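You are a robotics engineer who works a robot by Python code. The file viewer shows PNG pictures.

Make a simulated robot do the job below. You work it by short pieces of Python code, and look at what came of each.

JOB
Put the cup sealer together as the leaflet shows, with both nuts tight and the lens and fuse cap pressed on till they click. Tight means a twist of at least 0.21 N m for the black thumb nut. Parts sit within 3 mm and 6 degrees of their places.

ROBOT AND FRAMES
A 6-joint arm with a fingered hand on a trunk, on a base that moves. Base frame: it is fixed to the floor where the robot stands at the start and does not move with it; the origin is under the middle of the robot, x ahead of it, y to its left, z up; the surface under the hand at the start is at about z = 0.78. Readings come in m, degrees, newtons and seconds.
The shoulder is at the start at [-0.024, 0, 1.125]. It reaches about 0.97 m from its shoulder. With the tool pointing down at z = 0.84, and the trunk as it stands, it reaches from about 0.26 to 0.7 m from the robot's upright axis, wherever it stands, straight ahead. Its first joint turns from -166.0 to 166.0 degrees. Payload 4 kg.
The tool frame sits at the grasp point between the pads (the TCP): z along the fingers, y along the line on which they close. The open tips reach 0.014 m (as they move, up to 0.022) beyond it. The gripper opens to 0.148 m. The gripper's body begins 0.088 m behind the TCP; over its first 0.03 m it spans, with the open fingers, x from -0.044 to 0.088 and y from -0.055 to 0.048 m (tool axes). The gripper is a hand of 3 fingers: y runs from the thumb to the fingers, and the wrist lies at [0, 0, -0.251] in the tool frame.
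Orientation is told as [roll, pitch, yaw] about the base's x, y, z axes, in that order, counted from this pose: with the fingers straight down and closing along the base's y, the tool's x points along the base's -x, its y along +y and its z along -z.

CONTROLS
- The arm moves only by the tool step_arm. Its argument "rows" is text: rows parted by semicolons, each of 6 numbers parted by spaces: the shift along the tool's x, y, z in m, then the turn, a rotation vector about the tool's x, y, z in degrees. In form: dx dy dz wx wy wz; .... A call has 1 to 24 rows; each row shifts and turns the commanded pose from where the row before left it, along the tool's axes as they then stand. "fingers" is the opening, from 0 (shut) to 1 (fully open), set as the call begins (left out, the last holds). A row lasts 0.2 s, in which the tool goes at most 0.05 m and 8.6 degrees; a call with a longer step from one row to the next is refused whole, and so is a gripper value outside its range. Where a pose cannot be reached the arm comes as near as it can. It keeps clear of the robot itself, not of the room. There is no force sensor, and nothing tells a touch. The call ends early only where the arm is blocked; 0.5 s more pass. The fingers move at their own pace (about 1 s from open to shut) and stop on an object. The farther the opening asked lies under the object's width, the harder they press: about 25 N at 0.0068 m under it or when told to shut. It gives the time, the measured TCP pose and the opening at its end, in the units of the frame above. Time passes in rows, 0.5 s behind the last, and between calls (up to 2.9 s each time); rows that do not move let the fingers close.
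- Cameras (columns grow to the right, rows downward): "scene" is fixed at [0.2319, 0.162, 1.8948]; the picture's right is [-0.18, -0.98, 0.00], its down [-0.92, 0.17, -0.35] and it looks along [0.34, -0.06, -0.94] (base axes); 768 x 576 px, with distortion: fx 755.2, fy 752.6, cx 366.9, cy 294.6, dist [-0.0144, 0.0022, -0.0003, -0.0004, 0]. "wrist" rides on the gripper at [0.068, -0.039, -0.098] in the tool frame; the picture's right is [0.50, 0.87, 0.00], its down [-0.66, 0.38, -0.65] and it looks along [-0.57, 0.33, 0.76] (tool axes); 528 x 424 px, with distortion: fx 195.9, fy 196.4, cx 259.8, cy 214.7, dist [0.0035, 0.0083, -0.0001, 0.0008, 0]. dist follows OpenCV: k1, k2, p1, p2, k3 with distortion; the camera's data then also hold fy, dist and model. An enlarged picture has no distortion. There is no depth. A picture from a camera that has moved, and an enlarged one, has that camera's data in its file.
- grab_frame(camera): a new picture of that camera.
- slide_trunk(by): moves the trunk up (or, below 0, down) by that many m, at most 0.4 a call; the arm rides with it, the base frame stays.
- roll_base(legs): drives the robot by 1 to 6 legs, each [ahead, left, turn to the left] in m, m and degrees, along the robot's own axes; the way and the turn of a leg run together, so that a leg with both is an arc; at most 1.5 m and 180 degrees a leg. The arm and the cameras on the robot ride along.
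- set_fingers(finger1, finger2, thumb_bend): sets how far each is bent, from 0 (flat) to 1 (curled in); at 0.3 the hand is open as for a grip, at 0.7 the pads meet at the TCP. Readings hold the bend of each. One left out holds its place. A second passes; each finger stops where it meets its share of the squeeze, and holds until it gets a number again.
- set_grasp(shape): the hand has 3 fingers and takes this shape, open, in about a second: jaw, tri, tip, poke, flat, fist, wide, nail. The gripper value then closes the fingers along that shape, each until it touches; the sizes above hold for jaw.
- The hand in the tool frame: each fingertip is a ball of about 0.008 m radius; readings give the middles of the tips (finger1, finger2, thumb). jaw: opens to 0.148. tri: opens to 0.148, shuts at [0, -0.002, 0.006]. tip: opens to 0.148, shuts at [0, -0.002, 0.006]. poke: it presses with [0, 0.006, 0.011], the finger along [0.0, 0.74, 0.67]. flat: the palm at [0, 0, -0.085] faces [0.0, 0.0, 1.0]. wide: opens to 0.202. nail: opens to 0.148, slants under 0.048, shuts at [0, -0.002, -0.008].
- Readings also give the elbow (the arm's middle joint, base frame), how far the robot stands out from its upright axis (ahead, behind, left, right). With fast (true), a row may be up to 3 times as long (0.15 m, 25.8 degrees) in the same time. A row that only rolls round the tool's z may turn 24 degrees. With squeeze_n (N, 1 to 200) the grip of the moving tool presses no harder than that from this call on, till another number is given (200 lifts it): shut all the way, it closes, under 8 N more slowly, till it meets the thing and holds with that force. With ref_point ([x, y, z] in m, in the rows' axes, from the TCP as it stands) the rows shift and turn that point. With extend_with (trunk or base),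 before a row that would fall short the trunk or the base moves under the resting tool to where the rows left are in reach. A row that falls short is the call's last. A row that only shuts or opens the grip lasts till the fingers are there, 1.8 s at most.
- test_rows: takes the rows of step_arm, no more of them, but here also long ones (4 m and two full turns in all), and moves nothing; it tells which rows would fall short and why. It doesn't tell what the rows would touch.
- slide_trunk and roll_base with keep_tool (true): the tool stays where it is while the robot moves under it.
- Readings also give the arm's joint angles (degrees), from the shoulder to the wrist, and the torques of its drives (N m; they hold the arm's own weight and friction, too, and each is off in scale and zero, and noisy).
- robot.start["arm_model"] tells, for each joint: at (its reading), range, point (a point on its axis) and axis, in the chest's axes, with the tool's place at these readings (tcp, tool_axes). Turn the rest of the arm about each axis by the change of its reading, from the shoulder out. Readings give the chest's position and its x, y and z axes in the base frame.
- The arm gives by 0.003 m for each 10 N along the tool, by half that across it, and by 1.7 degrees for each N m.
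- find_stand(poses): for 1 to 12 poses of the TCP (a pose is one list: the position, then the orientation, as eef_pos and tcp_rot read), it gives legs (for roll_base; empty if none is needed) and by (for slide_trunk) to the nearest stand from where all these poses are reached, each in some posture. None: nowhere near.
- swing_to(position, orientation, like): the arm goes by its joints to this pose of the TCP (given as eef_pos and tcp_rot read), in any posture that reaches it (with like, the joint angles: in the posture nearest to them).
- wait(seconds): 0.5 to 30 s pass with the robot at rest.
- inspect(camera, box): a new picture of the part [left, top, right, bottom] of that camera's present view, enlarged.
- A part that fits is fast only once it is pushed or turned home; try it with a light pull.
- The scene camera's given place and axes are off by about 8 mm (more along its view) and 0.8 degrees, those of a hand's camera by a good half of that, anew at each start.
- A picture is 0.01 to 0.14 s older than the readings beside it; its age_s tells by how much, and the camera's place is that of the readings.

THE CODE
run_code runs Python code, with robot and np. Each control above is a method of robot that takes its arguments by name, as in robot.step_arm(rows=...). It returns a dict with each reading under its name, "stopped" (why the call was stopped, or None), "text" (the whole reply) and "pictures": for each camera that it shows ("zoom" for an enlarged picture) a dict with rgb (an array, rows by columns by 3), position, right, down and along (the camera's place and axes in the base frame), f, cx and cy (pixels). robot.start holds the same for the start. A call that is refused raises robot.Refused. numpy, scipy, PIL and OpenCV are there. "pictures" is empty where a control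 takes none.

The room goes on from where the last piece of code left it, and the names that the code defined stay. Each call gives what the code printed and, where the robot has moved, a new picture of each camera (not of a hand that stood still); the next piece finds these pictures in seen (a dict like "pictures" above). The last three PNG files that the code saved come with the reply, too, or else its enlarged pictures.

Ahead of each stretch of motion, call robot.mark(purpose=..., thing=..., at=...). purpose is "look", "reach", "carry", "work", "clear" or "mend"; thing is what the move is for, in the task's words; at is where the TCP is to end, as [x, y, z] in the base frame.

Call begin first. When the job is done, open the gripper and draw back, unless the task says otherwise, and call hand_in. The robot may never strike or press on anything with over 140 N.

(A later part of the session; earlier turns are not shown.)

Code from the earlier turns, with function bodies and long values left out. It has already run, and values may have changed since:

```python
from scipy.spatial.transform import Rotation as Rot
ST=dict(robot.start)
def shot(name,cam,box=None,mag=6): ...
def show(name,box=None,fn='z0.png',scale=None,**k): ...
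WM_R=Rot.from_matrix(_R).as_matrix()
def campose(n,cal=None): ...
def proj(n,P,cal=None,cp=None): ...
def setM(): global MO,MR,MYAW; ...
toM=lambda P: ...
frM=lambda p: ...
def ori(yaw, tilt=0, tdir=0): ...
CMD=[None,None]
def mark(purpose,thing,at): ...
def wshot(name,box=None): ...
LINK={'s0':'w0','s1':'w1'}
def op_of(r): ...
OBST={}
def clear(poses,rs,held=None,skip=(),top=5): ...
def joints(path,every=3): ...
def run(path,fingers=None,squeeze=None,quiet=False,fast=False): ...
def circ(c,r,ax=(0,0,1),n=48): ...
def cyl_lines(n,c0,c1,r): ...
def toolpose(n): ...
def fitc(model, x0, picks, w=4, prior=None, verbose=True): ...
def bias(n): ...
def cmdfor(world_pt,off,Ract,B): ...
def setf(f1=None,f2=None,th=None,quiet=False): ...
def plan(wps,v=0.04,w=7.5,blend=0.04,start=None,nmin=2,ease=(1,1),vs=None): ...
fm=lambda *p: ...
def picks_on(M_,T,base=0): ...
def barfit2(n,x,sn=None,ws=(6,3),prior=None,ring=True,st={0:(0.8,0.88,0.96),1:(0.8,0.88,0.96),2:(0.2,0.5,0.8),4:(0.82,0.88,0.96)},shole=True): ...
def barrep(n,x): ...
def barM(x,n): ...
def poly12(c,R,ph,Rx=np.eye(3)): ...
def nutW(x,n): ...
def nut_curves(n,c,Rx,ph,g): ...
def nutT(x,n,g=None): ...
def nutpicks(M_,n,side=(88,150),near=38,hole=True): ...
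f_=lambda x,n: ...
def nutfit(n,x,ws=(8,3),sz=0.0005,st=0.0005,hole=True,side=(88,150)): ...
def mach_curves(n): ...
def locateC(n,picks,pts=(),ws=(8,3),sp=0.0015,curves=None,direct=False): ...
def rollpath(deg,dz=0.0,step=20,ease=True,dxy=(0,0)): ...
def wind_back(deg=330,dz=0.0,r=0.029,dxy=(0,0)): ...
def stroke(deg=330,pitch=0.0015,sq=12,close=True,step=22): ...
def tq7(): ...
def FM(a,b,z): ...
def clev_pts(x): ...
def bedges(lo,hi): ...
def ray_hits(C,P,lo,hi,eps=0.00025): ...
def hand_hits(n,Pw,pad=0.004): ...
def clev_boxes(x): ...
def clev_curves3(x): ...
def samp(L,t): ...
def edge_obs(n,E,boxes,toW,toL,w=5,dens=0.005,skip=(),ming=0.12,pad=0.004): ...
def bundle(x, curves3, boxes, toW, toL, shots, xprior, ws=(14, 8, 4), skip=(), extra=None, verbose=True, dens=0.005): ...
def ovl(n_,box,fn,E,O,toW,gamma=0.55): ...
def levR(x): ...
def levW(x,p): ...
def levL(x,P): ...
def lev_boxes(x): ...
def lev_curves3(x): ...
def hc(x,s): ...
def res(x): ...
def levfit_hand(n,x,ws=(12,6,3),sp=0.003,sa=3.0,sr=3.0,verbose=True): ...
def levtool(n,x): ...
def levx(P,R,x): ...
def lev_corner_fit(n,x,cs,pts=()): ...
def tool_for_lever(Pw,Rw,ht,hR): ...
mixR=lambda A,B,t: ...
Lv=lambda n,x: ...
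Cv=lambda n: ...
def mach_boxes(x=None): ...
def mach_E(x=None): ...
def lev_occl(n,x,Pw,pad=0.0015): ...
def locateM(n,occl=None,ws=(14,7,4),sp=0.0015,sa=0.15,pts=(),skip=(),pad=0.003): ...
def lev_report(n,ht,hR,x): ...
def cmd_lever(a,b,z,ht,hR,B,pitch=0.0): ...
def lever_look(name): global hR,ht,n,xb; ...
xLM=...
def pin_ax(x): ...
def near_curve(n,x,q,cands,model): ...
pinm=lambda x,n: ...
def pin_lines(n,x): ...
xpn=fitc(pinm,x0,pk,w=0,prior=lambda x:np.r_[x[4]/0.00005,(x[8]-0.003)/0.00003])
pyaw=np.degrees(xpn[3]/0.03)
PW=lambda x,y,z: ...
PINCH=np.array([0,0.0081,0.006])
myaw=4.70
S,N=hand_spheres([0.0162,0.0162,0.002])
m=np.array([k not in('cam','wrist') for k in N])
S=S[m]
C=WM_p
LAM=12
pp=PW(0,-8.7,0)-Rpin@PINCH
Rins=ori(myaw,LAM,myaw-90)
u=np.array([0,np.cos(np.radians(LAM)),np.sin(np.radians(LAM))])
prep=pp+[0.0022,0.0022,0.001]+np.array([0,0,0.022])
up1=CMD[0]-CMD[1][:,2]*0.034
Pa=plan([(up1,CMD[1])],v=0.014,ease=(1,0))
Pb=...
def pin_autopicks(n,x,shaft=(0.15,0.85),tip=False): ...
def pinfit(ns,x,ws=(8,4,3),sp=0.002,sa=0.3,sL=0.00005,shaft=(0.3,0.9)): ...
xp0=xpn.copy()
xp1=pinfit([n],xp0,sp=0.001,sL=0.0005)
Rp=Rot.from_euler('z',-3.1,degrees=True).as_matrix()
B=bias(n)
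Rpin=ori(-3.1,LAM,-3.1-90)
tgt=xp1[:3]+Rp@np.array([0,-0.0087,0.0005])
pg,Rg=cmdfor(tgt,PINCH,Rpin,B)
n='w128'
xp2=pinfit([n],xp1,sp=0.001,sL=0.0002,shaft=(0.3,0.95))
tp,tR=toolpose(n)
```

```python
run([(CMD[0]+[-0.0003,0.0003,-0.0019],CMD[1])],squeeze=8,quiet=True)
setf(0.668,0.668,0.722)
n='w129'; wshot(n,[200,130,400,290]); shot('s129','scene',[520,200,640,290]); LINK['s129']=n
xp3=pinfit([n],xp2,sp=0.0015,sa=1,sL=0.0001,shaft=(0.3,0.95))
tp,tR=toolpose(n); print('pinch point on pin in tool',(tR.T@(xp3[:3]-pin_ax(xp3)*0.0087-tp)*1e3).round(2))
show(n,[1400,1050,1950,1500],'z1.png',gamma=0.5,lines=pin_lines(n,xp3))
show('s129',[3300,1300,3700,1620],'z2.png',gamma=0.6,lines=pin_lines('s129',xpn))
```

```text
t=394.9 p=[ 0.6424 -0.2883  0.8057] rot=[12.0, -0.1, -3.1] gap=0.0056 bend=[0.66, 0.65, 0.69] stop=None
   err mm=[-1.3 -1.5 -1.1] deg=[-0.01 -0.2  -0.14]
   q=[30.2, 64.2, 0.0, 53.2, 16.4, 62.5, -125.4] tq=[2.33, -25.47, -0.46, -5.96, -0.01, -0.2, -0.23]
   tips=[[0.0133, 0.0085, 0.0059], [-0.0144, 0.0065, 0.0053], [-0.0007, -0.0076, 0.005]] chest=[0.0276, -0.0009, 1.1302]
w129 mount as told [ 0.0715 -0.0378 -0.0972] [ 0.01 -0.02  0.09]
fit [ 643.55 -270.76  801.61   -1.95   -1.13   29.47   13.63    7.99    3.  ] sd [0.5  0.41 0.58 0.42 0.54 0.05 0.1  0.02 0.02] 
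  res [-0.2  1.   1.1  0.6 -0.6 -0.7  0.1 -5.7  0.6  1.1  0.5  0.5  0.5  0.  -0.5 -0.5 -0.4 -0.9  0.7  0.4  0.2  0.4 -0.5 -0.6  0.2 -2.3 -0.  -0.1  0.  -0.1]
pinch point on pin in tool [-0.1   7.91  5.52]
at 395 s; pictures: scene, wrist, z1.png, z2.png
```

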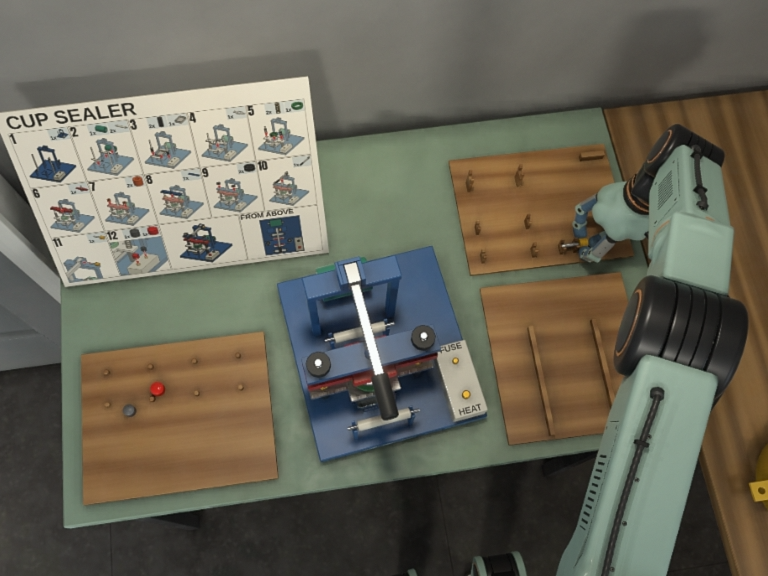

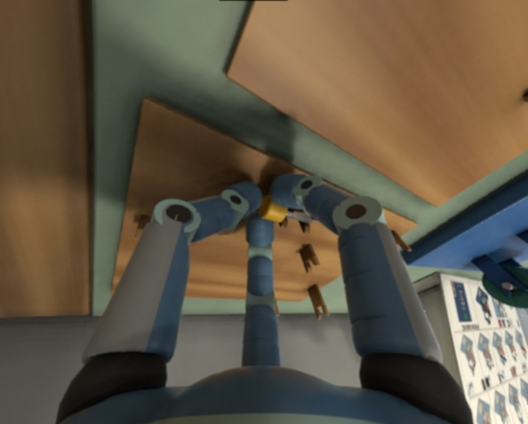

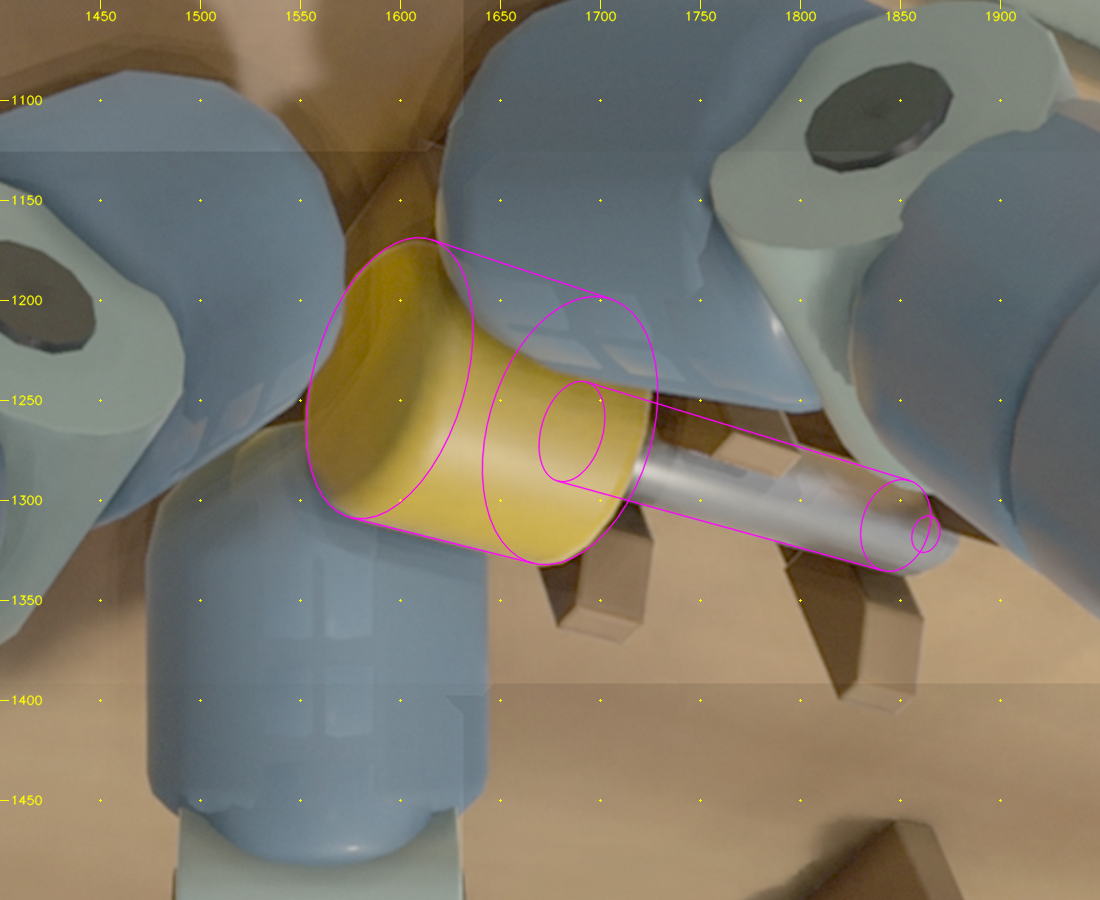

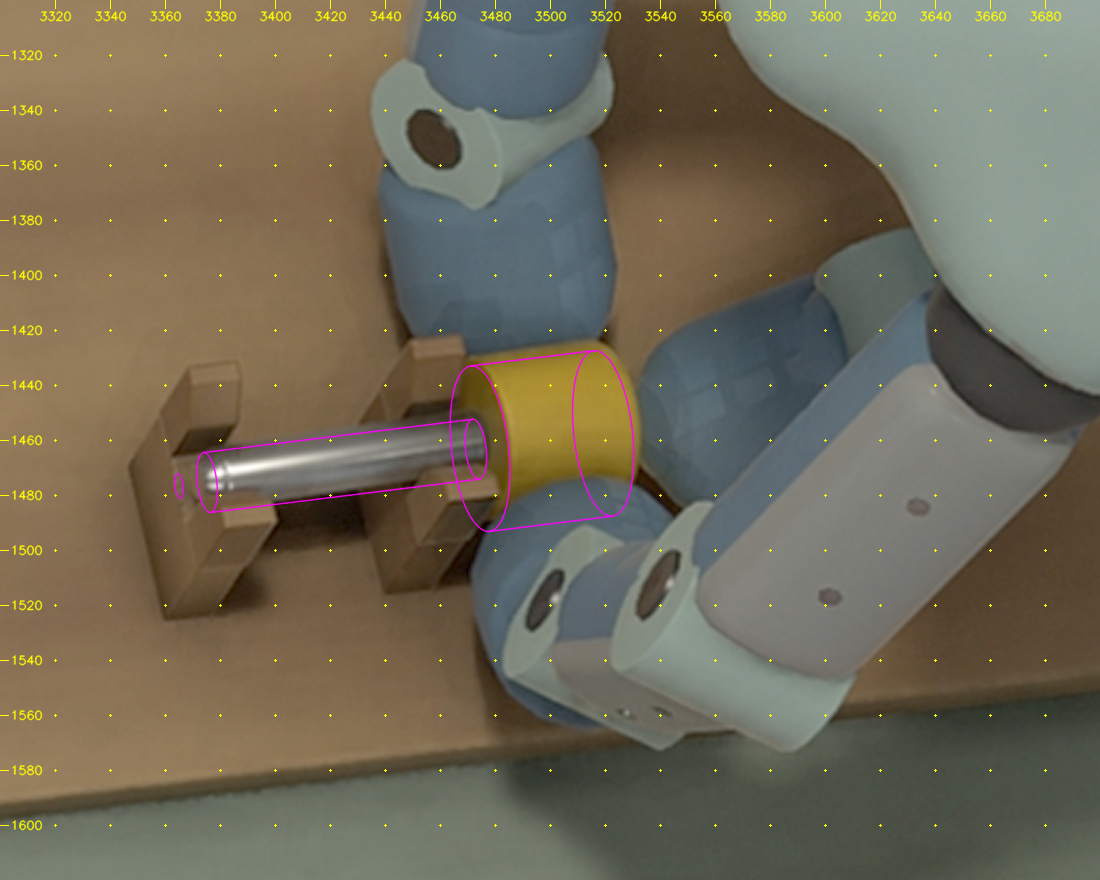

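```python
mark('carry','pin',fm(95,-60,205))
run(plan([(CMD[0]+[0,0,0.028],CMD[1])],v=0.01))
n='w130'; wshot(n,[200,130,400,290]); shot('s130','scene',[520,200,640,290]); LINK['s130']=n
def pintool(n,x):
    tp,tR=toolpose(n); return tR.T@(x[:3]-tp), tR.T@pin_ax(x)
def pinx(n,c,a,x):
    tp,tR=toolpose(n); y=np.array(x); y[:3]=tp+tR@c; A=tR@a; y[3]=np.arctan2(-A[0],A[1])*0.03; y[4]=np.arcsin(A[2])*0.03; return y
pc,pa=pintool('w129',xp3); xp4=pinx(n,pc,pa,xp3)
show(n,[1400,1050,1950,1500],'z1.png',gamma=0.5,lines=pin_lines(n,xp4))
show('s130',[3330,1280,3730,1600],'z2.png',gamma=0.6,lines=pin_lines('s130',xp4))
```

```text
t=396.2 p=[ 0.6426 -0.2881  0.8341] rot=[11.9, -0.1, -3.1] gap=0.0044 bend=[0.65, 0.66, 0.72] stop=None
   err mm=[-1.1 -1.3 -0.7] deg=[-0.11 -0.19 -0.14]
   q=[30.3, 61.5, 0.0, 54.0, 16.1, 64.3, -124.9] tq=[1.95, -25.8, -0.2, -6.74, -0.02, 0.1, -0.18]
   tips=[[0.0133, 0.0081, 0.0071], [-0.0137, 0.0072, 0.0071], [0.0007, -0.005, 0.0036]] chest=[0.0277, -0.0009, 1.1302]
w130 mount as told [ 0.0693 -0.0388 -0.0959] [ 0.05 -0.04  0.02]
at 396 s; pictures: scene, wrist, z1.png, z2.png
```

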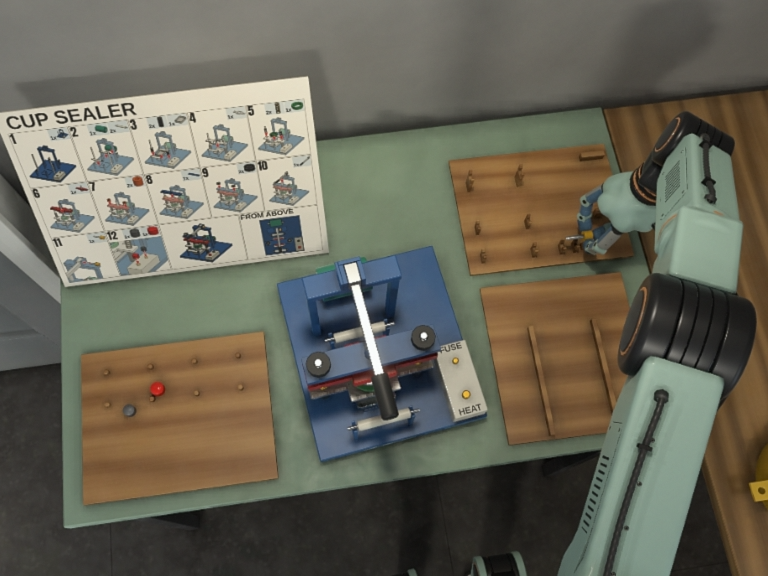

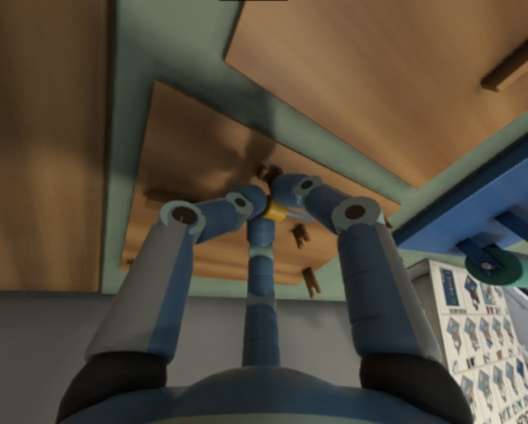

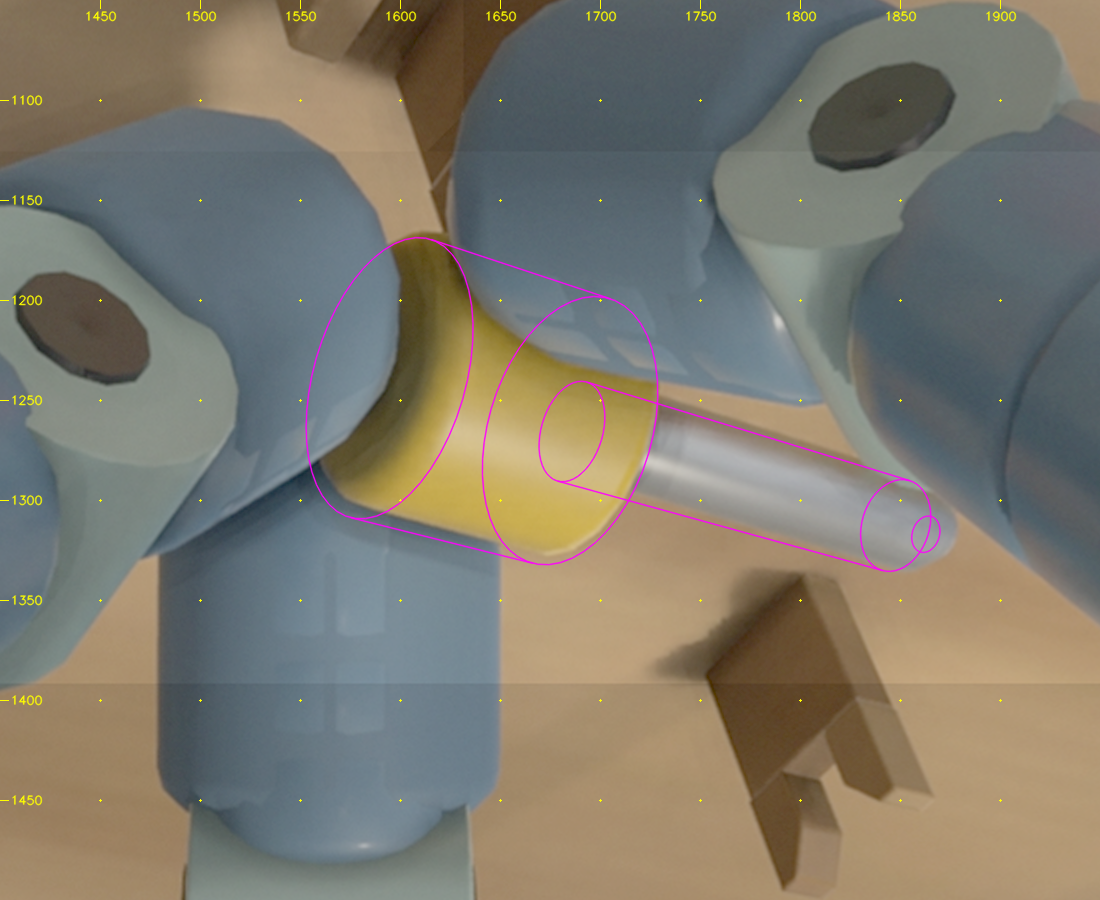

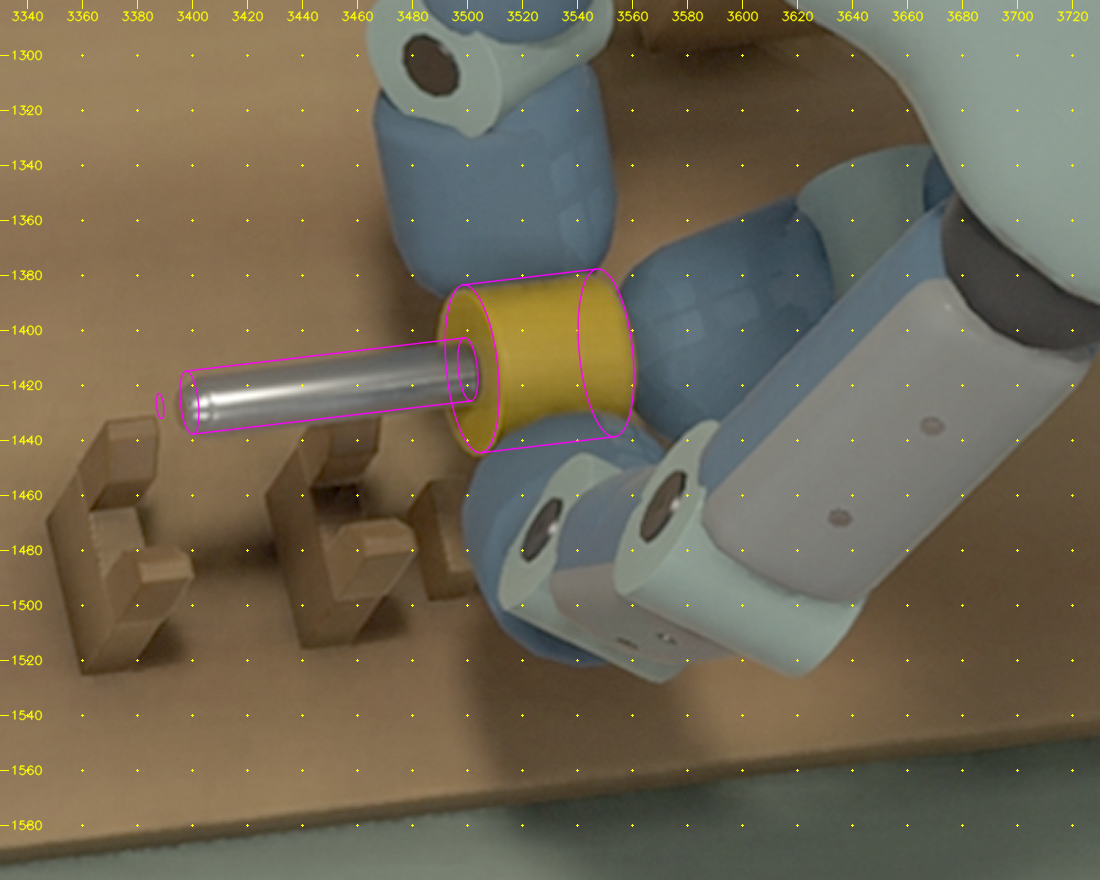

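```python
def pin_lines(n,x):
    a=pin_ax(x); c=x[:3]; t=c+a*(x[5]-0.003)
    return cyl_lines(n,c-a*(x[6]-0.0004),c-a*0.0004,x[7])+cyl_lines(n,c,t,x[8])+[proj(n,circ(t,x[8],campose(n)[0]-t))]
def pin_tippicks(n,x):
    a=pin_ax(x); t=x[:3]+a*(x[5]-0.003); P=circ(t,x[8],campose(n)[0]-t,n=24)[:-1]; k=((P-t)@a/x[8]>0.45)&~hand_hits(n,P,pad=-0.0005)
    return [(n,8,tuple(q)) for q in proj(n,P[k])]
def pinfit2(nw,ns,x,ws=(10,5,3),sp=0.002,sa=5,sLs=0.00003,so=0.001,shaft=(0.25,0.95),tip=True,verbose=True):
    x0=x.copy(); X=np.r_[x,0,0,0]
    def mdl(X,n_): 
        y=X[:9].copy()
        if n_==ns: y[:3]+=X[9:]
        return pin_lines(n_,y)
    for w in ws:
        pk=pin_autopicks(nw,X[:9],shaft)+(pin_tippicks(nw,X[:9]) if tip else [])
        if ns: y=X[:9].copy(); y[:3]+=X[9:]; pk+=[p for p in pin_autopicks(ns,y,shaft) if p[1] in(1,6,7)]+(pin_tippicks(ns,y) if tip else [])
        X=fitc(mdl,X,pk,w=w,prior=lambda X:np.r_[(X[:9]-x0)[:3]/sp,(X[:9]-x0)[3:5]/(np.radians(sa)*0.03),(X[:9]-x0)[5]/sLs,(X[:9]-x0)[6:]/0.00002,X[9:]/so],verbose=verbose and w==ws[-1])
    return X[:9],X[9:]
x8=xp2.copy(); x8[3]=np.radians(-3.3)*0.03; x8[4]=0
x8,o8=pinfit2('w128','s128',x8,ws=(5,3),sa=0.3,sLs=0.002)
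xp4[5]=x8[5]; xp4[4]=np.radians(3)*0.03
xp4,o4=pinfit2('w130','s130',xp4)
print('yaw,pitch',np.degrees(xp4[3:5]/0.03)); pc,pa=pintool('w130',xp4); print(pc*1e3,pa)
show('w130',[1500,1100,1950,1400],'z1.png',gamma=0.5,lines=pin_lines('w130',xp4))
y=xp4.copy(); y[:3]+=o4
show('s130',[3360,1350,3600,1480],'z2.png',gamma=0.6,lines=pin_lines('s130',y))
show('w128',[1500,1100,1950,1400],'z0.png',gamma=0.5,lines=pin_lines('w128',x8))
```

```text
fit [ 642.83 -270.08  802.52   -2.11    0.01   29.6    13.64    7.99    3.01   -0.75   -0.55    0.01] sd [0.22 0.21 0.28 0.1  0.11 0.17 0.02 0.02 0.02 0.38 0.51 0.92] 
  res [-0.6  0.4  1.4  0.8  0.5 -0.5 -0.8  0.5  0.2 -0.8 -0.1  0.1  1.4  0.2 -0.8 -0.7  0.6  0.7 -1.1 -1.1 -0.4 -0.7  2.4 -0.  -0.2 -0.2  0.3  0.8  0.6  0.6 -3.
 -3.   2.8 -0.7  0.1  0.1 -0.1 -0.2  0.2  0.2  1.2 -2.4 -1.   3.2  3.2 -2.9  0.1  0.6 -0.7 -1.5 -2.7  3.2 -1.   0.1  0.3 -0.2 -0.1 -0.4 -0.4 -0.4  0.6  0.1
 -0.1 -0.4 -0.4 -1.6 -1.8  0.5 -1.7 -1.8 -1.7  3.2  2.9  0.4  0.3 -0.  -0.   0.  -2.5  0.1  0.1 -0.  -0.2  0.5 -0.8 -0.5  0. ]
fit [ 644.46 -269.15  829.29   -2.05    3.5    29.6    13.63    7.99    1.69   -0.53   -1.96    0.15] sd [0.4  0.49 0.55 0.18 0.18 0.03 0.02 0.02 0.07 0.43 0.82 0.96] 
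  res [  0.1   0.1  -1.1  -0.6   0.6   2.6  -2.6   0.2  -1.4  -3.   -2.9   3.2  -0.2   2.5   1.    3.9  -2.    4.1  -0.4   0.6   0.1   0.3  -3.7   3.5  -0.8  -2.3
  -2.4  -0.2   0.1   1.    1.4   1.2   0.8  -0.3  -3.4   2.1  -3.8   0.2  -0.7  -1.6  -2.3  -3.3   1.6   0.6   1.    1.3   0.3   2.9   2.7   2.3   2.4   2.6
   2.2  -2.6  -1.9  -1.1  -0.6   0.4   0.7  -0.3  -0.    0.7   0.   -0.   -0.3 -65.7  -0.5  -2.    0.2]
yaw,pitch [-3.9164  6.6767]
[-0.8231 17.6234  8.6337] [-0.0144  0.9957  0.091 ]
at 396 s; pictures: z1.png, z2.png, z0.png
```

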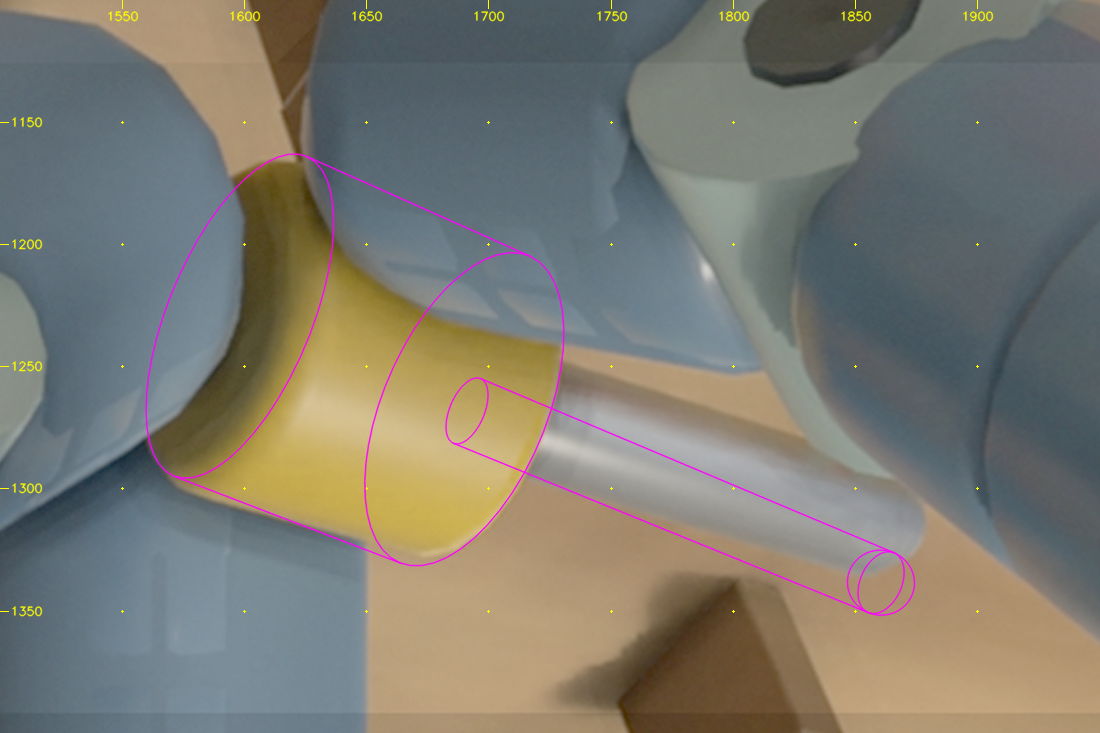

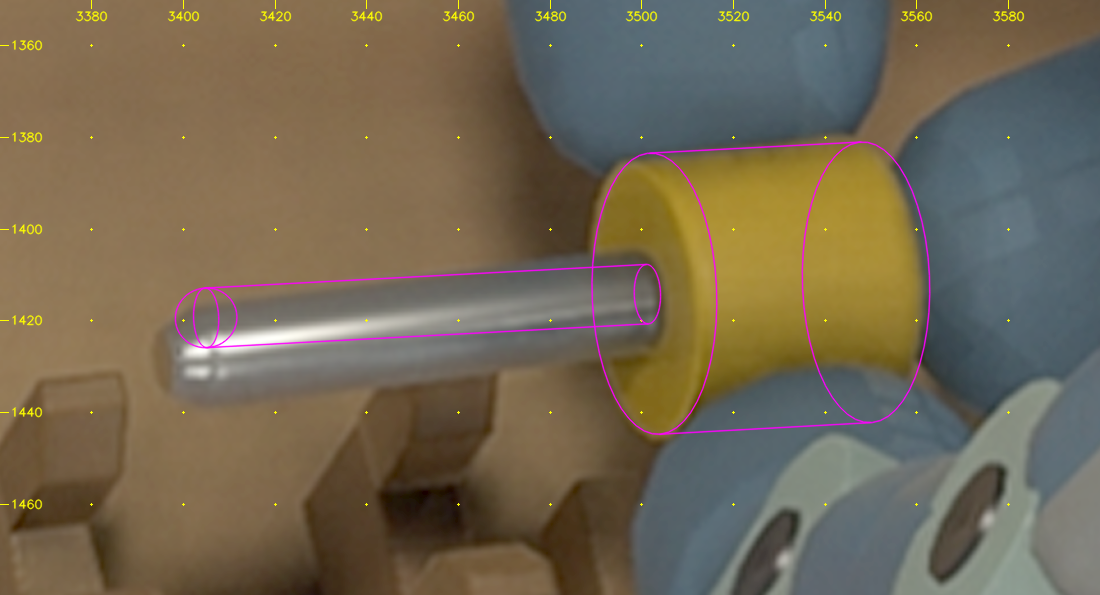

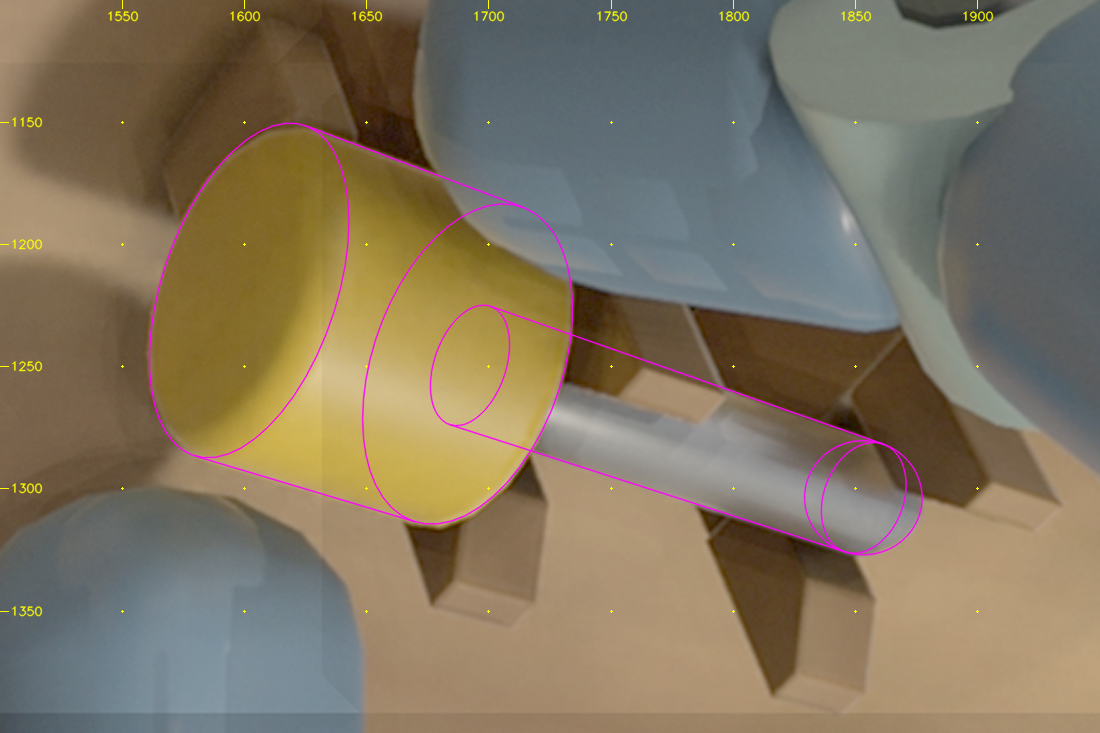

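```python
GP=np.array([0.0296,0.01364,0.008,0.003])
def pinfit3(raw,x,ns=None,w=2,sp=0.002,sa=5,so=0.001):
    x0=x[:5].copy()
    def mdl(X,n_):
        y=np.r_[X[:5],GP]
        if n_==ns: y[:3]+=X[5:]
        return pin_lines(n_,y)
    X=np.r_[x0,0,0,0]
    pk=[(k,near_curve(k,X,q,c,mdl),q) for k,v in raw.items() for c,qs in v for q in qs]
    X=fitc(mdl,X,pk,w=w,prior=lambda X:np.r_[(X[:3]-x0[:3])/sp,(X[3:5]-x0[3:5])/(np.radians(sa)*0.03),X[5:]/so])
    return np.r_[X[:5],GP],X[5:]
raw130={'w130':[((6,7),[(1725,1295),(1780,1311.5),(1835,1328),(1740,1251),(1790,1267),(1825,1280)]),((8,),[(1879,1312),(1872,1327),(1858,1334)]),((2,3),[(1590,1305),(1645,1321)]),((1,),[(1675,1328),(1700,1315),(1720,1285),(1729,1250)]),((0,),[(1610,1166),(1562,1285)])],
 's130':[((6,7),[(3420,1415),(3480,1406.5),(3420,1436.5),(3480,1428.5)]),((8,),[(3394,1428)]),((1,),[(3489.5,1405),(3503,1446),(3497,1385)]),((2,3),[(3525,1382)])]}
pc0,pa0=pintool('w129',xp3)
xp4,o4=pinfit3(raw130,pinx('w130',pc0,pa0,xp3),'s130')
print('yaw,pitch',np.degrees(xp4[3:5]/0.03)); pc,pa=pintool('w130',xp4); print(pc*1e3,pa,'tip',(pc+pa*GP[0])*1e3)
show('w130',[1500,1100,1950,1400],'z1.png',gamma=0.5,lines=pin_lines('w130',xp4))
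y=xp4.copy(); y[:3]+=o4
show('s130',[3360,1350,3600,1480],'z2.png',gamma=0.6,lines=pin_lines('s130',y))
```

```text
fit [ 644.42 -269.23  828.31   -1.08    0.2    -0.39   -1.86    0.07] sd [0.36 0.38 0.43 0.16 0.16 0.42 0.76 0.94] 
  res [-1.4 -0.6  0.1 -0.1 -0.2  0.3 -0.4  0.1  0.1 -0.4  0.  -0.6 -0.9  0.2  0.7  0.8  0.3 -0.4  0.1  2.9  0.6 -4.3  1.2  0.1 -0.5 -1.   0.3  0.7 -0.8  0.3  0.5
 -0.4 -1.9  0.1]
yaw,pitch [-2.0551  0.3858]
[-0.7818 17.3407  9.5749] [0.0182 0.9797 0.1995] tip [-0.2424 46.3404 15.4815]
at 396 s; pictures: z1.png, z2.png
```

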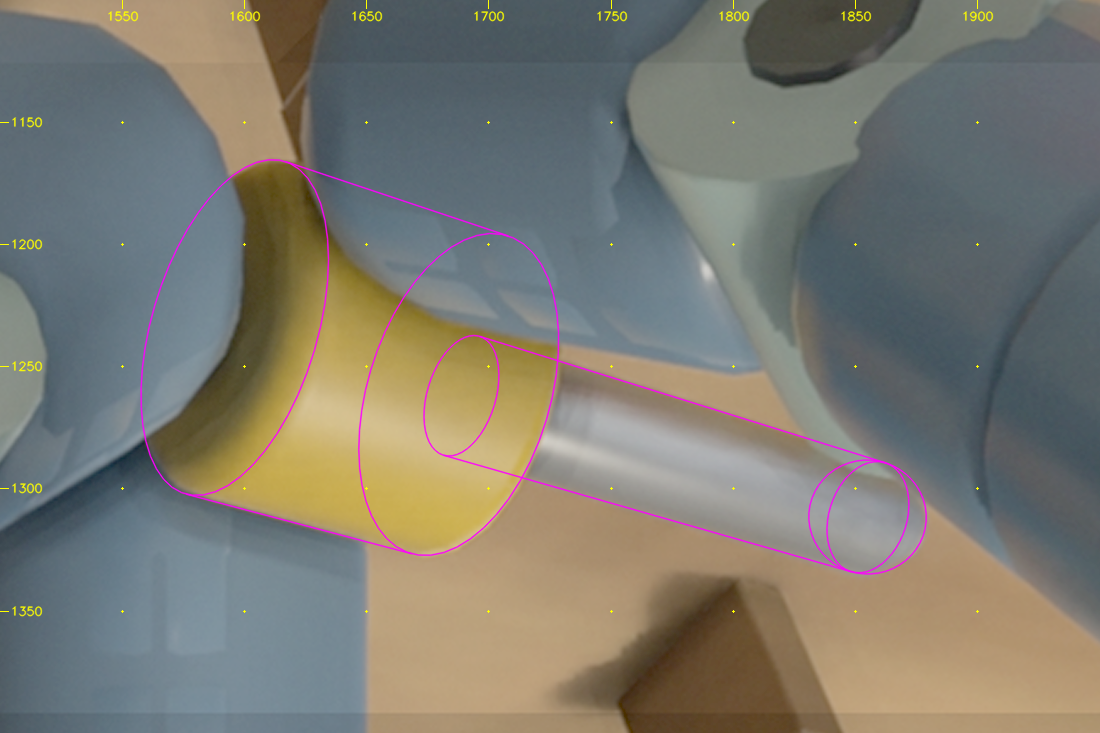

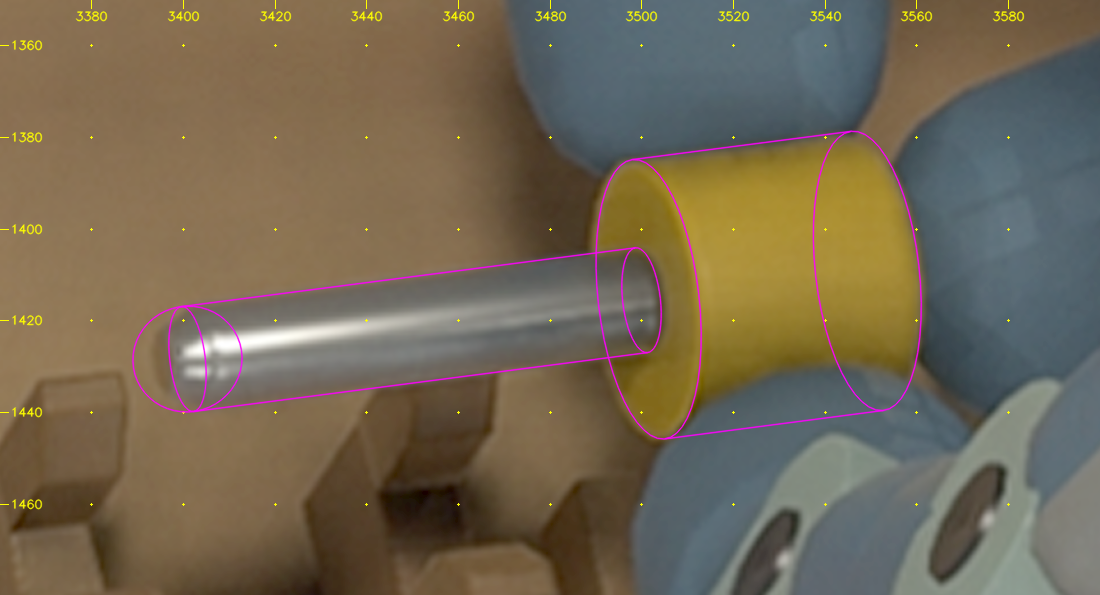

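```python
for i in range(4): OBST.pop('pcr%d'%i,None)
bM=MR[:,1]
def cmd_pin(a,btip,z,pc,pa,B,Rref):
    A=Rref@pa; ax=np.cross(A,bM); R=Rot.from_rotvec(ax/np.linalg.norm(ax)*np.arcsin(np.linalg.norm(ax))).as_matrix()@Rref
    p=fm(a,btip,z)-R@(pc+pa*GP[0]); return p-B[0],B[1].T@R
B0=(np.array([-0.0012,-0.0012,-0.0005]),np.eye(3))
p1,R1=cmd_pin(95.15,-20.5,200.2,pc,pa,B0,Rins)
heldP=np.array([[*(pc+pa*s_),0.003] for s_ in np.arange(0.003,0.0267,0.004)]+[[*(pc+pa*0.0266),0.003],[*(pc-pa*0.007),0.008]])
P=plan([(CMD[0]+[-0.005,0.01,0.06],CMD[1],0.04),(p1-bM*0.075+[0.003,0,0.03],R1,0.06),(p1-bM*0.018+[0,0,0.005],R1,0.01),(p1,R1)],vs=[0.03,0.04,0.022,0.009])
joints(P); clear([(p+B0[0],R) for p,R in P],[0.0157,0.0157,0.005],heldP)
run(P)
n='w131'; wshot(n); shot('s131','scene',[300,220,480,340]); LINK['s131']=n
xp5=pinx(n,pc,pa,xp4)
show(n,[1400,950,2300,1750],'z1.png',gamma=0.5,lines=pin_lines(n,xp5)+Cv(n))
show('s131',[1980,1450,2560,1850],'z2.png',gamma=0.7,lines=pin_lines('s131',xp5))
```

```text
15 rows; q end [   1.   24.   95.   14.   56. -103.] min [   1.   24.   55.   14.   56. -125.] max [  30.   60.   95.   16.   66. -103.] maxstep [3. 5. 7. 0. 2. 3.] err 0.0
clear: [('beam', np.float64(5.2), 'held', 14), ('clevis', np.float64(5.5), 'held', 14), ('legR', np.float64(18.2), 'held', 14), ('levS', np.float64(18.6), 'held', 14), ('table', np.float64(47.4), 'th2', 0)]
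t=399.6 p=[0.5822 0.0364 1.0046] rot=[11.8, -0.2, 3.3] gap=0.0044 bend=[0.65, 0.66, 0.72] stop=None
   err mm=[-0.7 -2.9 -2.1] deg=[ 0.3  -0.18 -0.35]
   q=[1.7, 23.7, 0.0, 95.3, 14.6, 55.2, -103.4] tq=[0.71, -19.26, -0.46, -6.34, 0.13, -0.11, -0.25]
   tips=[[0.0133, 0.0081, 0.0071], [-0.0137, 0.0072, 0.0071], [0.0007, -0.005, 0.0036]] chest=[0.0278, -0.0009, 1.1302]
w131 mount as told [ 0.0693 -0.0385 -0.0987] [-0.02  0.02  0.03]
at 400 s; pictures: scene, wrist, z1.png, z2.png
```

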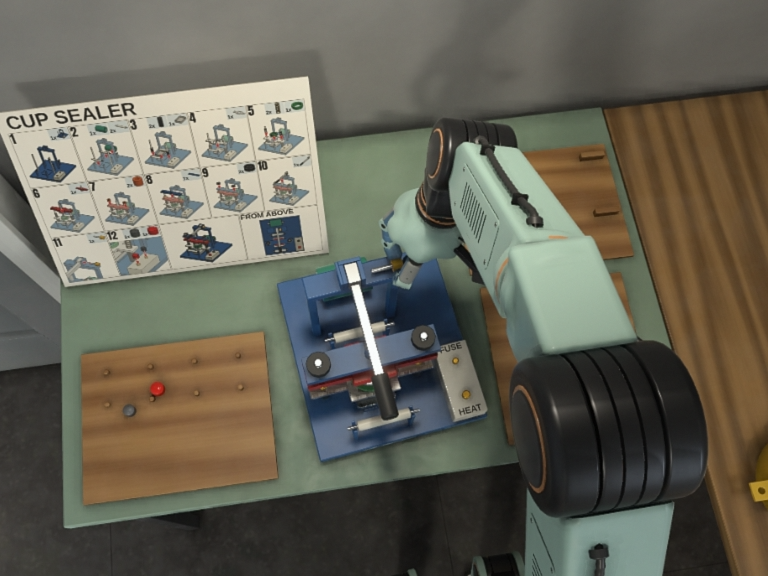

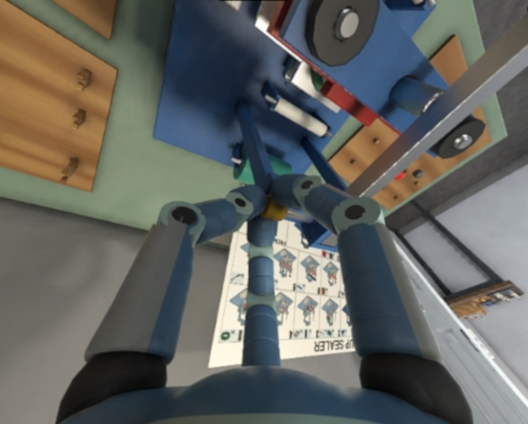

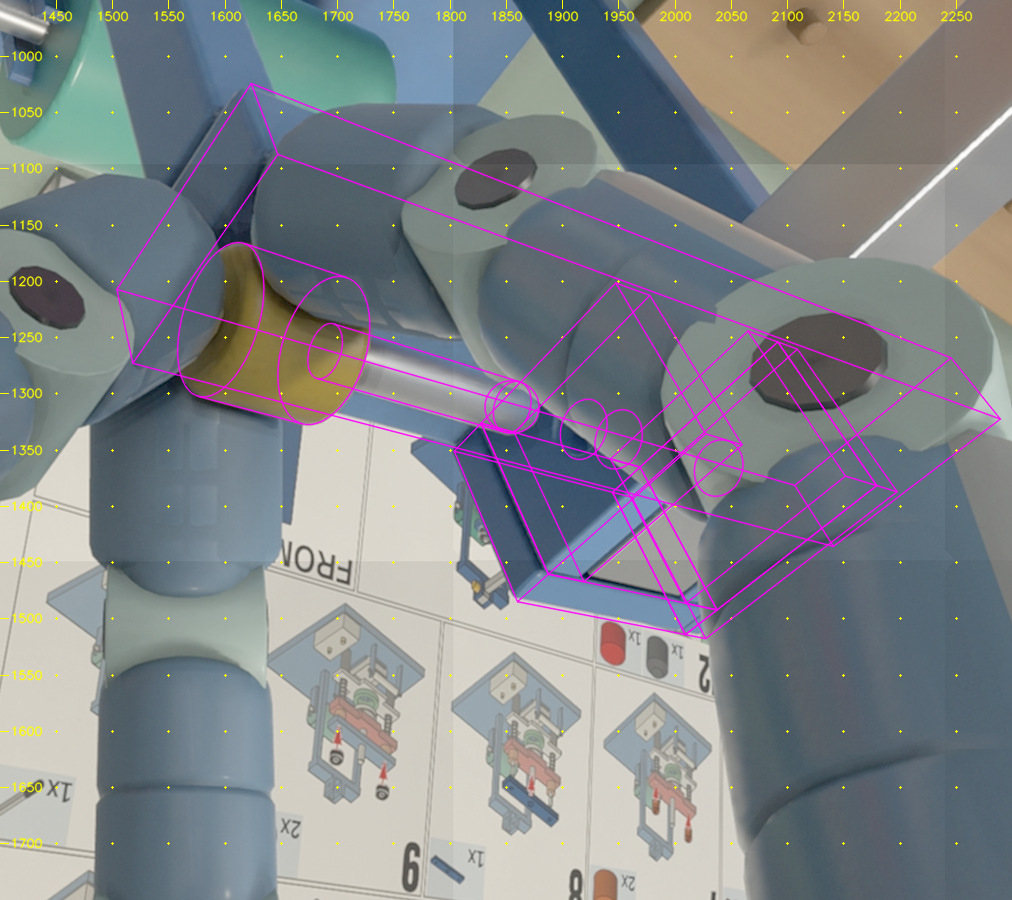

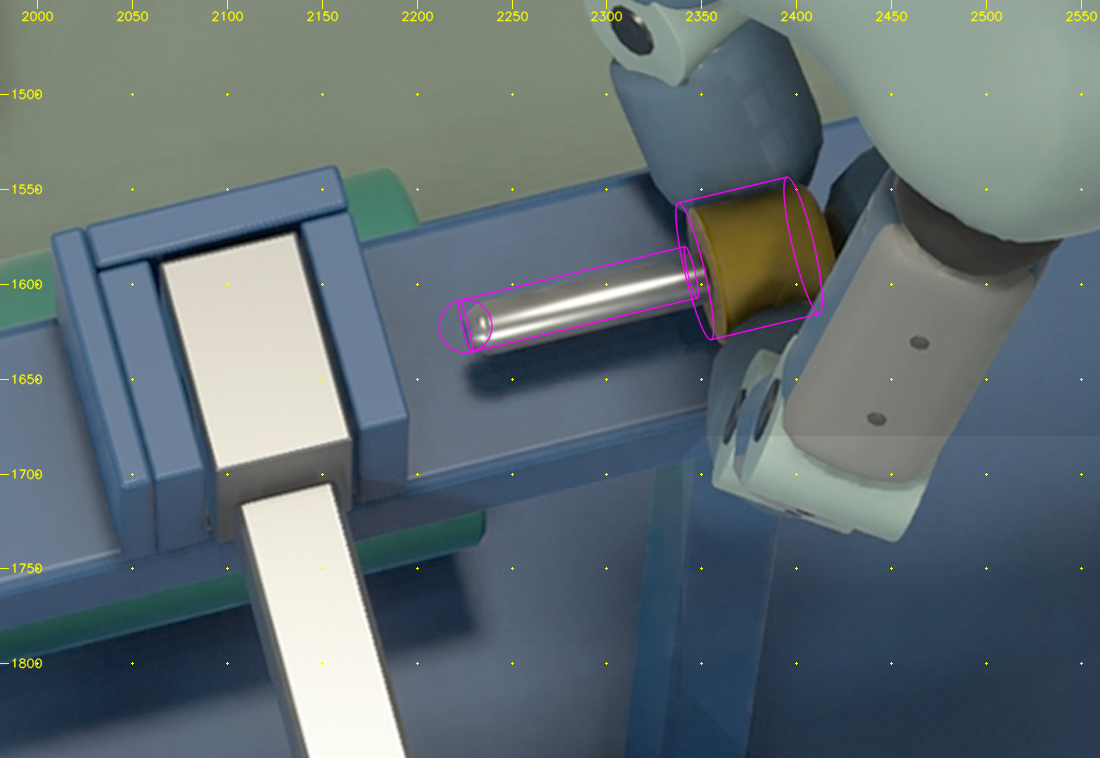

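```python
xLM2=xLM.copy(); xLM2[:3]=fm(94.6,-0.14,199.8)
occ=lambda n_: (lambda P:lev_occl(n_,xLM2,P)|(np.linalg.norm(np.cross((P-campose(n_)[0])/np.linalg.norm(P-campose(n_)[0],axis=1)[:,None],(xp5[:3]+pin_ax(xp5)*0.015-campose(n_)[0])),axis=1)<0.013))
OM=locateM(n,occl=occ(n),pad=0.001)
show(n,[1400,0,3100,1600],'z0.png',gamma=0.6,lines=[proj(n,frM(e)) for e in mach_E()[-14:]]+[np.array([q-nn*6,q+nn*6]) for _,_,q,nn in OM[n]])
xp5=pinx(n,pc,pa,xp4)
show(n,[1520,1130,2080,1550],'z1.png',gamma=0.5,lines=pin_lines(n,xp5)+Cv(n))
show('s131',[2130,1520,2450,1720],'z2.png',gamma=0.7,lines=pin_lines('s131',xp5)+Cv('s131'))
def pin_report(x):
    a=MR.T@pin_ax(x); print('tip in M',(toM(x[:3]+pin_ax(x)*GP[0])*1e3).round(2),'inner face',(toM(x[:3])*1e3).round(2),'yaw',np.degrees(np.arctan2(-a[0],a[1])).round(2),'pitch',np.degrees(np.arcsin(a[2])).round(2))
pin_report(xp5)
```

```text
w131 75 obs d [-0.52 -0.04  1.06] [-0.07 -0.07 -0.1 ] sd [0.07 0.06 0.11] bias [-1.27 -2.92 -1.04] [ 0.23 -0.25 -0.45] med 0.58
tip in M [ 95.35 -22.19 199.84] inner face [ 95.11 -51.79 199.74] yaw -0.45 pitch 0.21
at 400 s; pictures: z0.png, z1.png, z2.png
```

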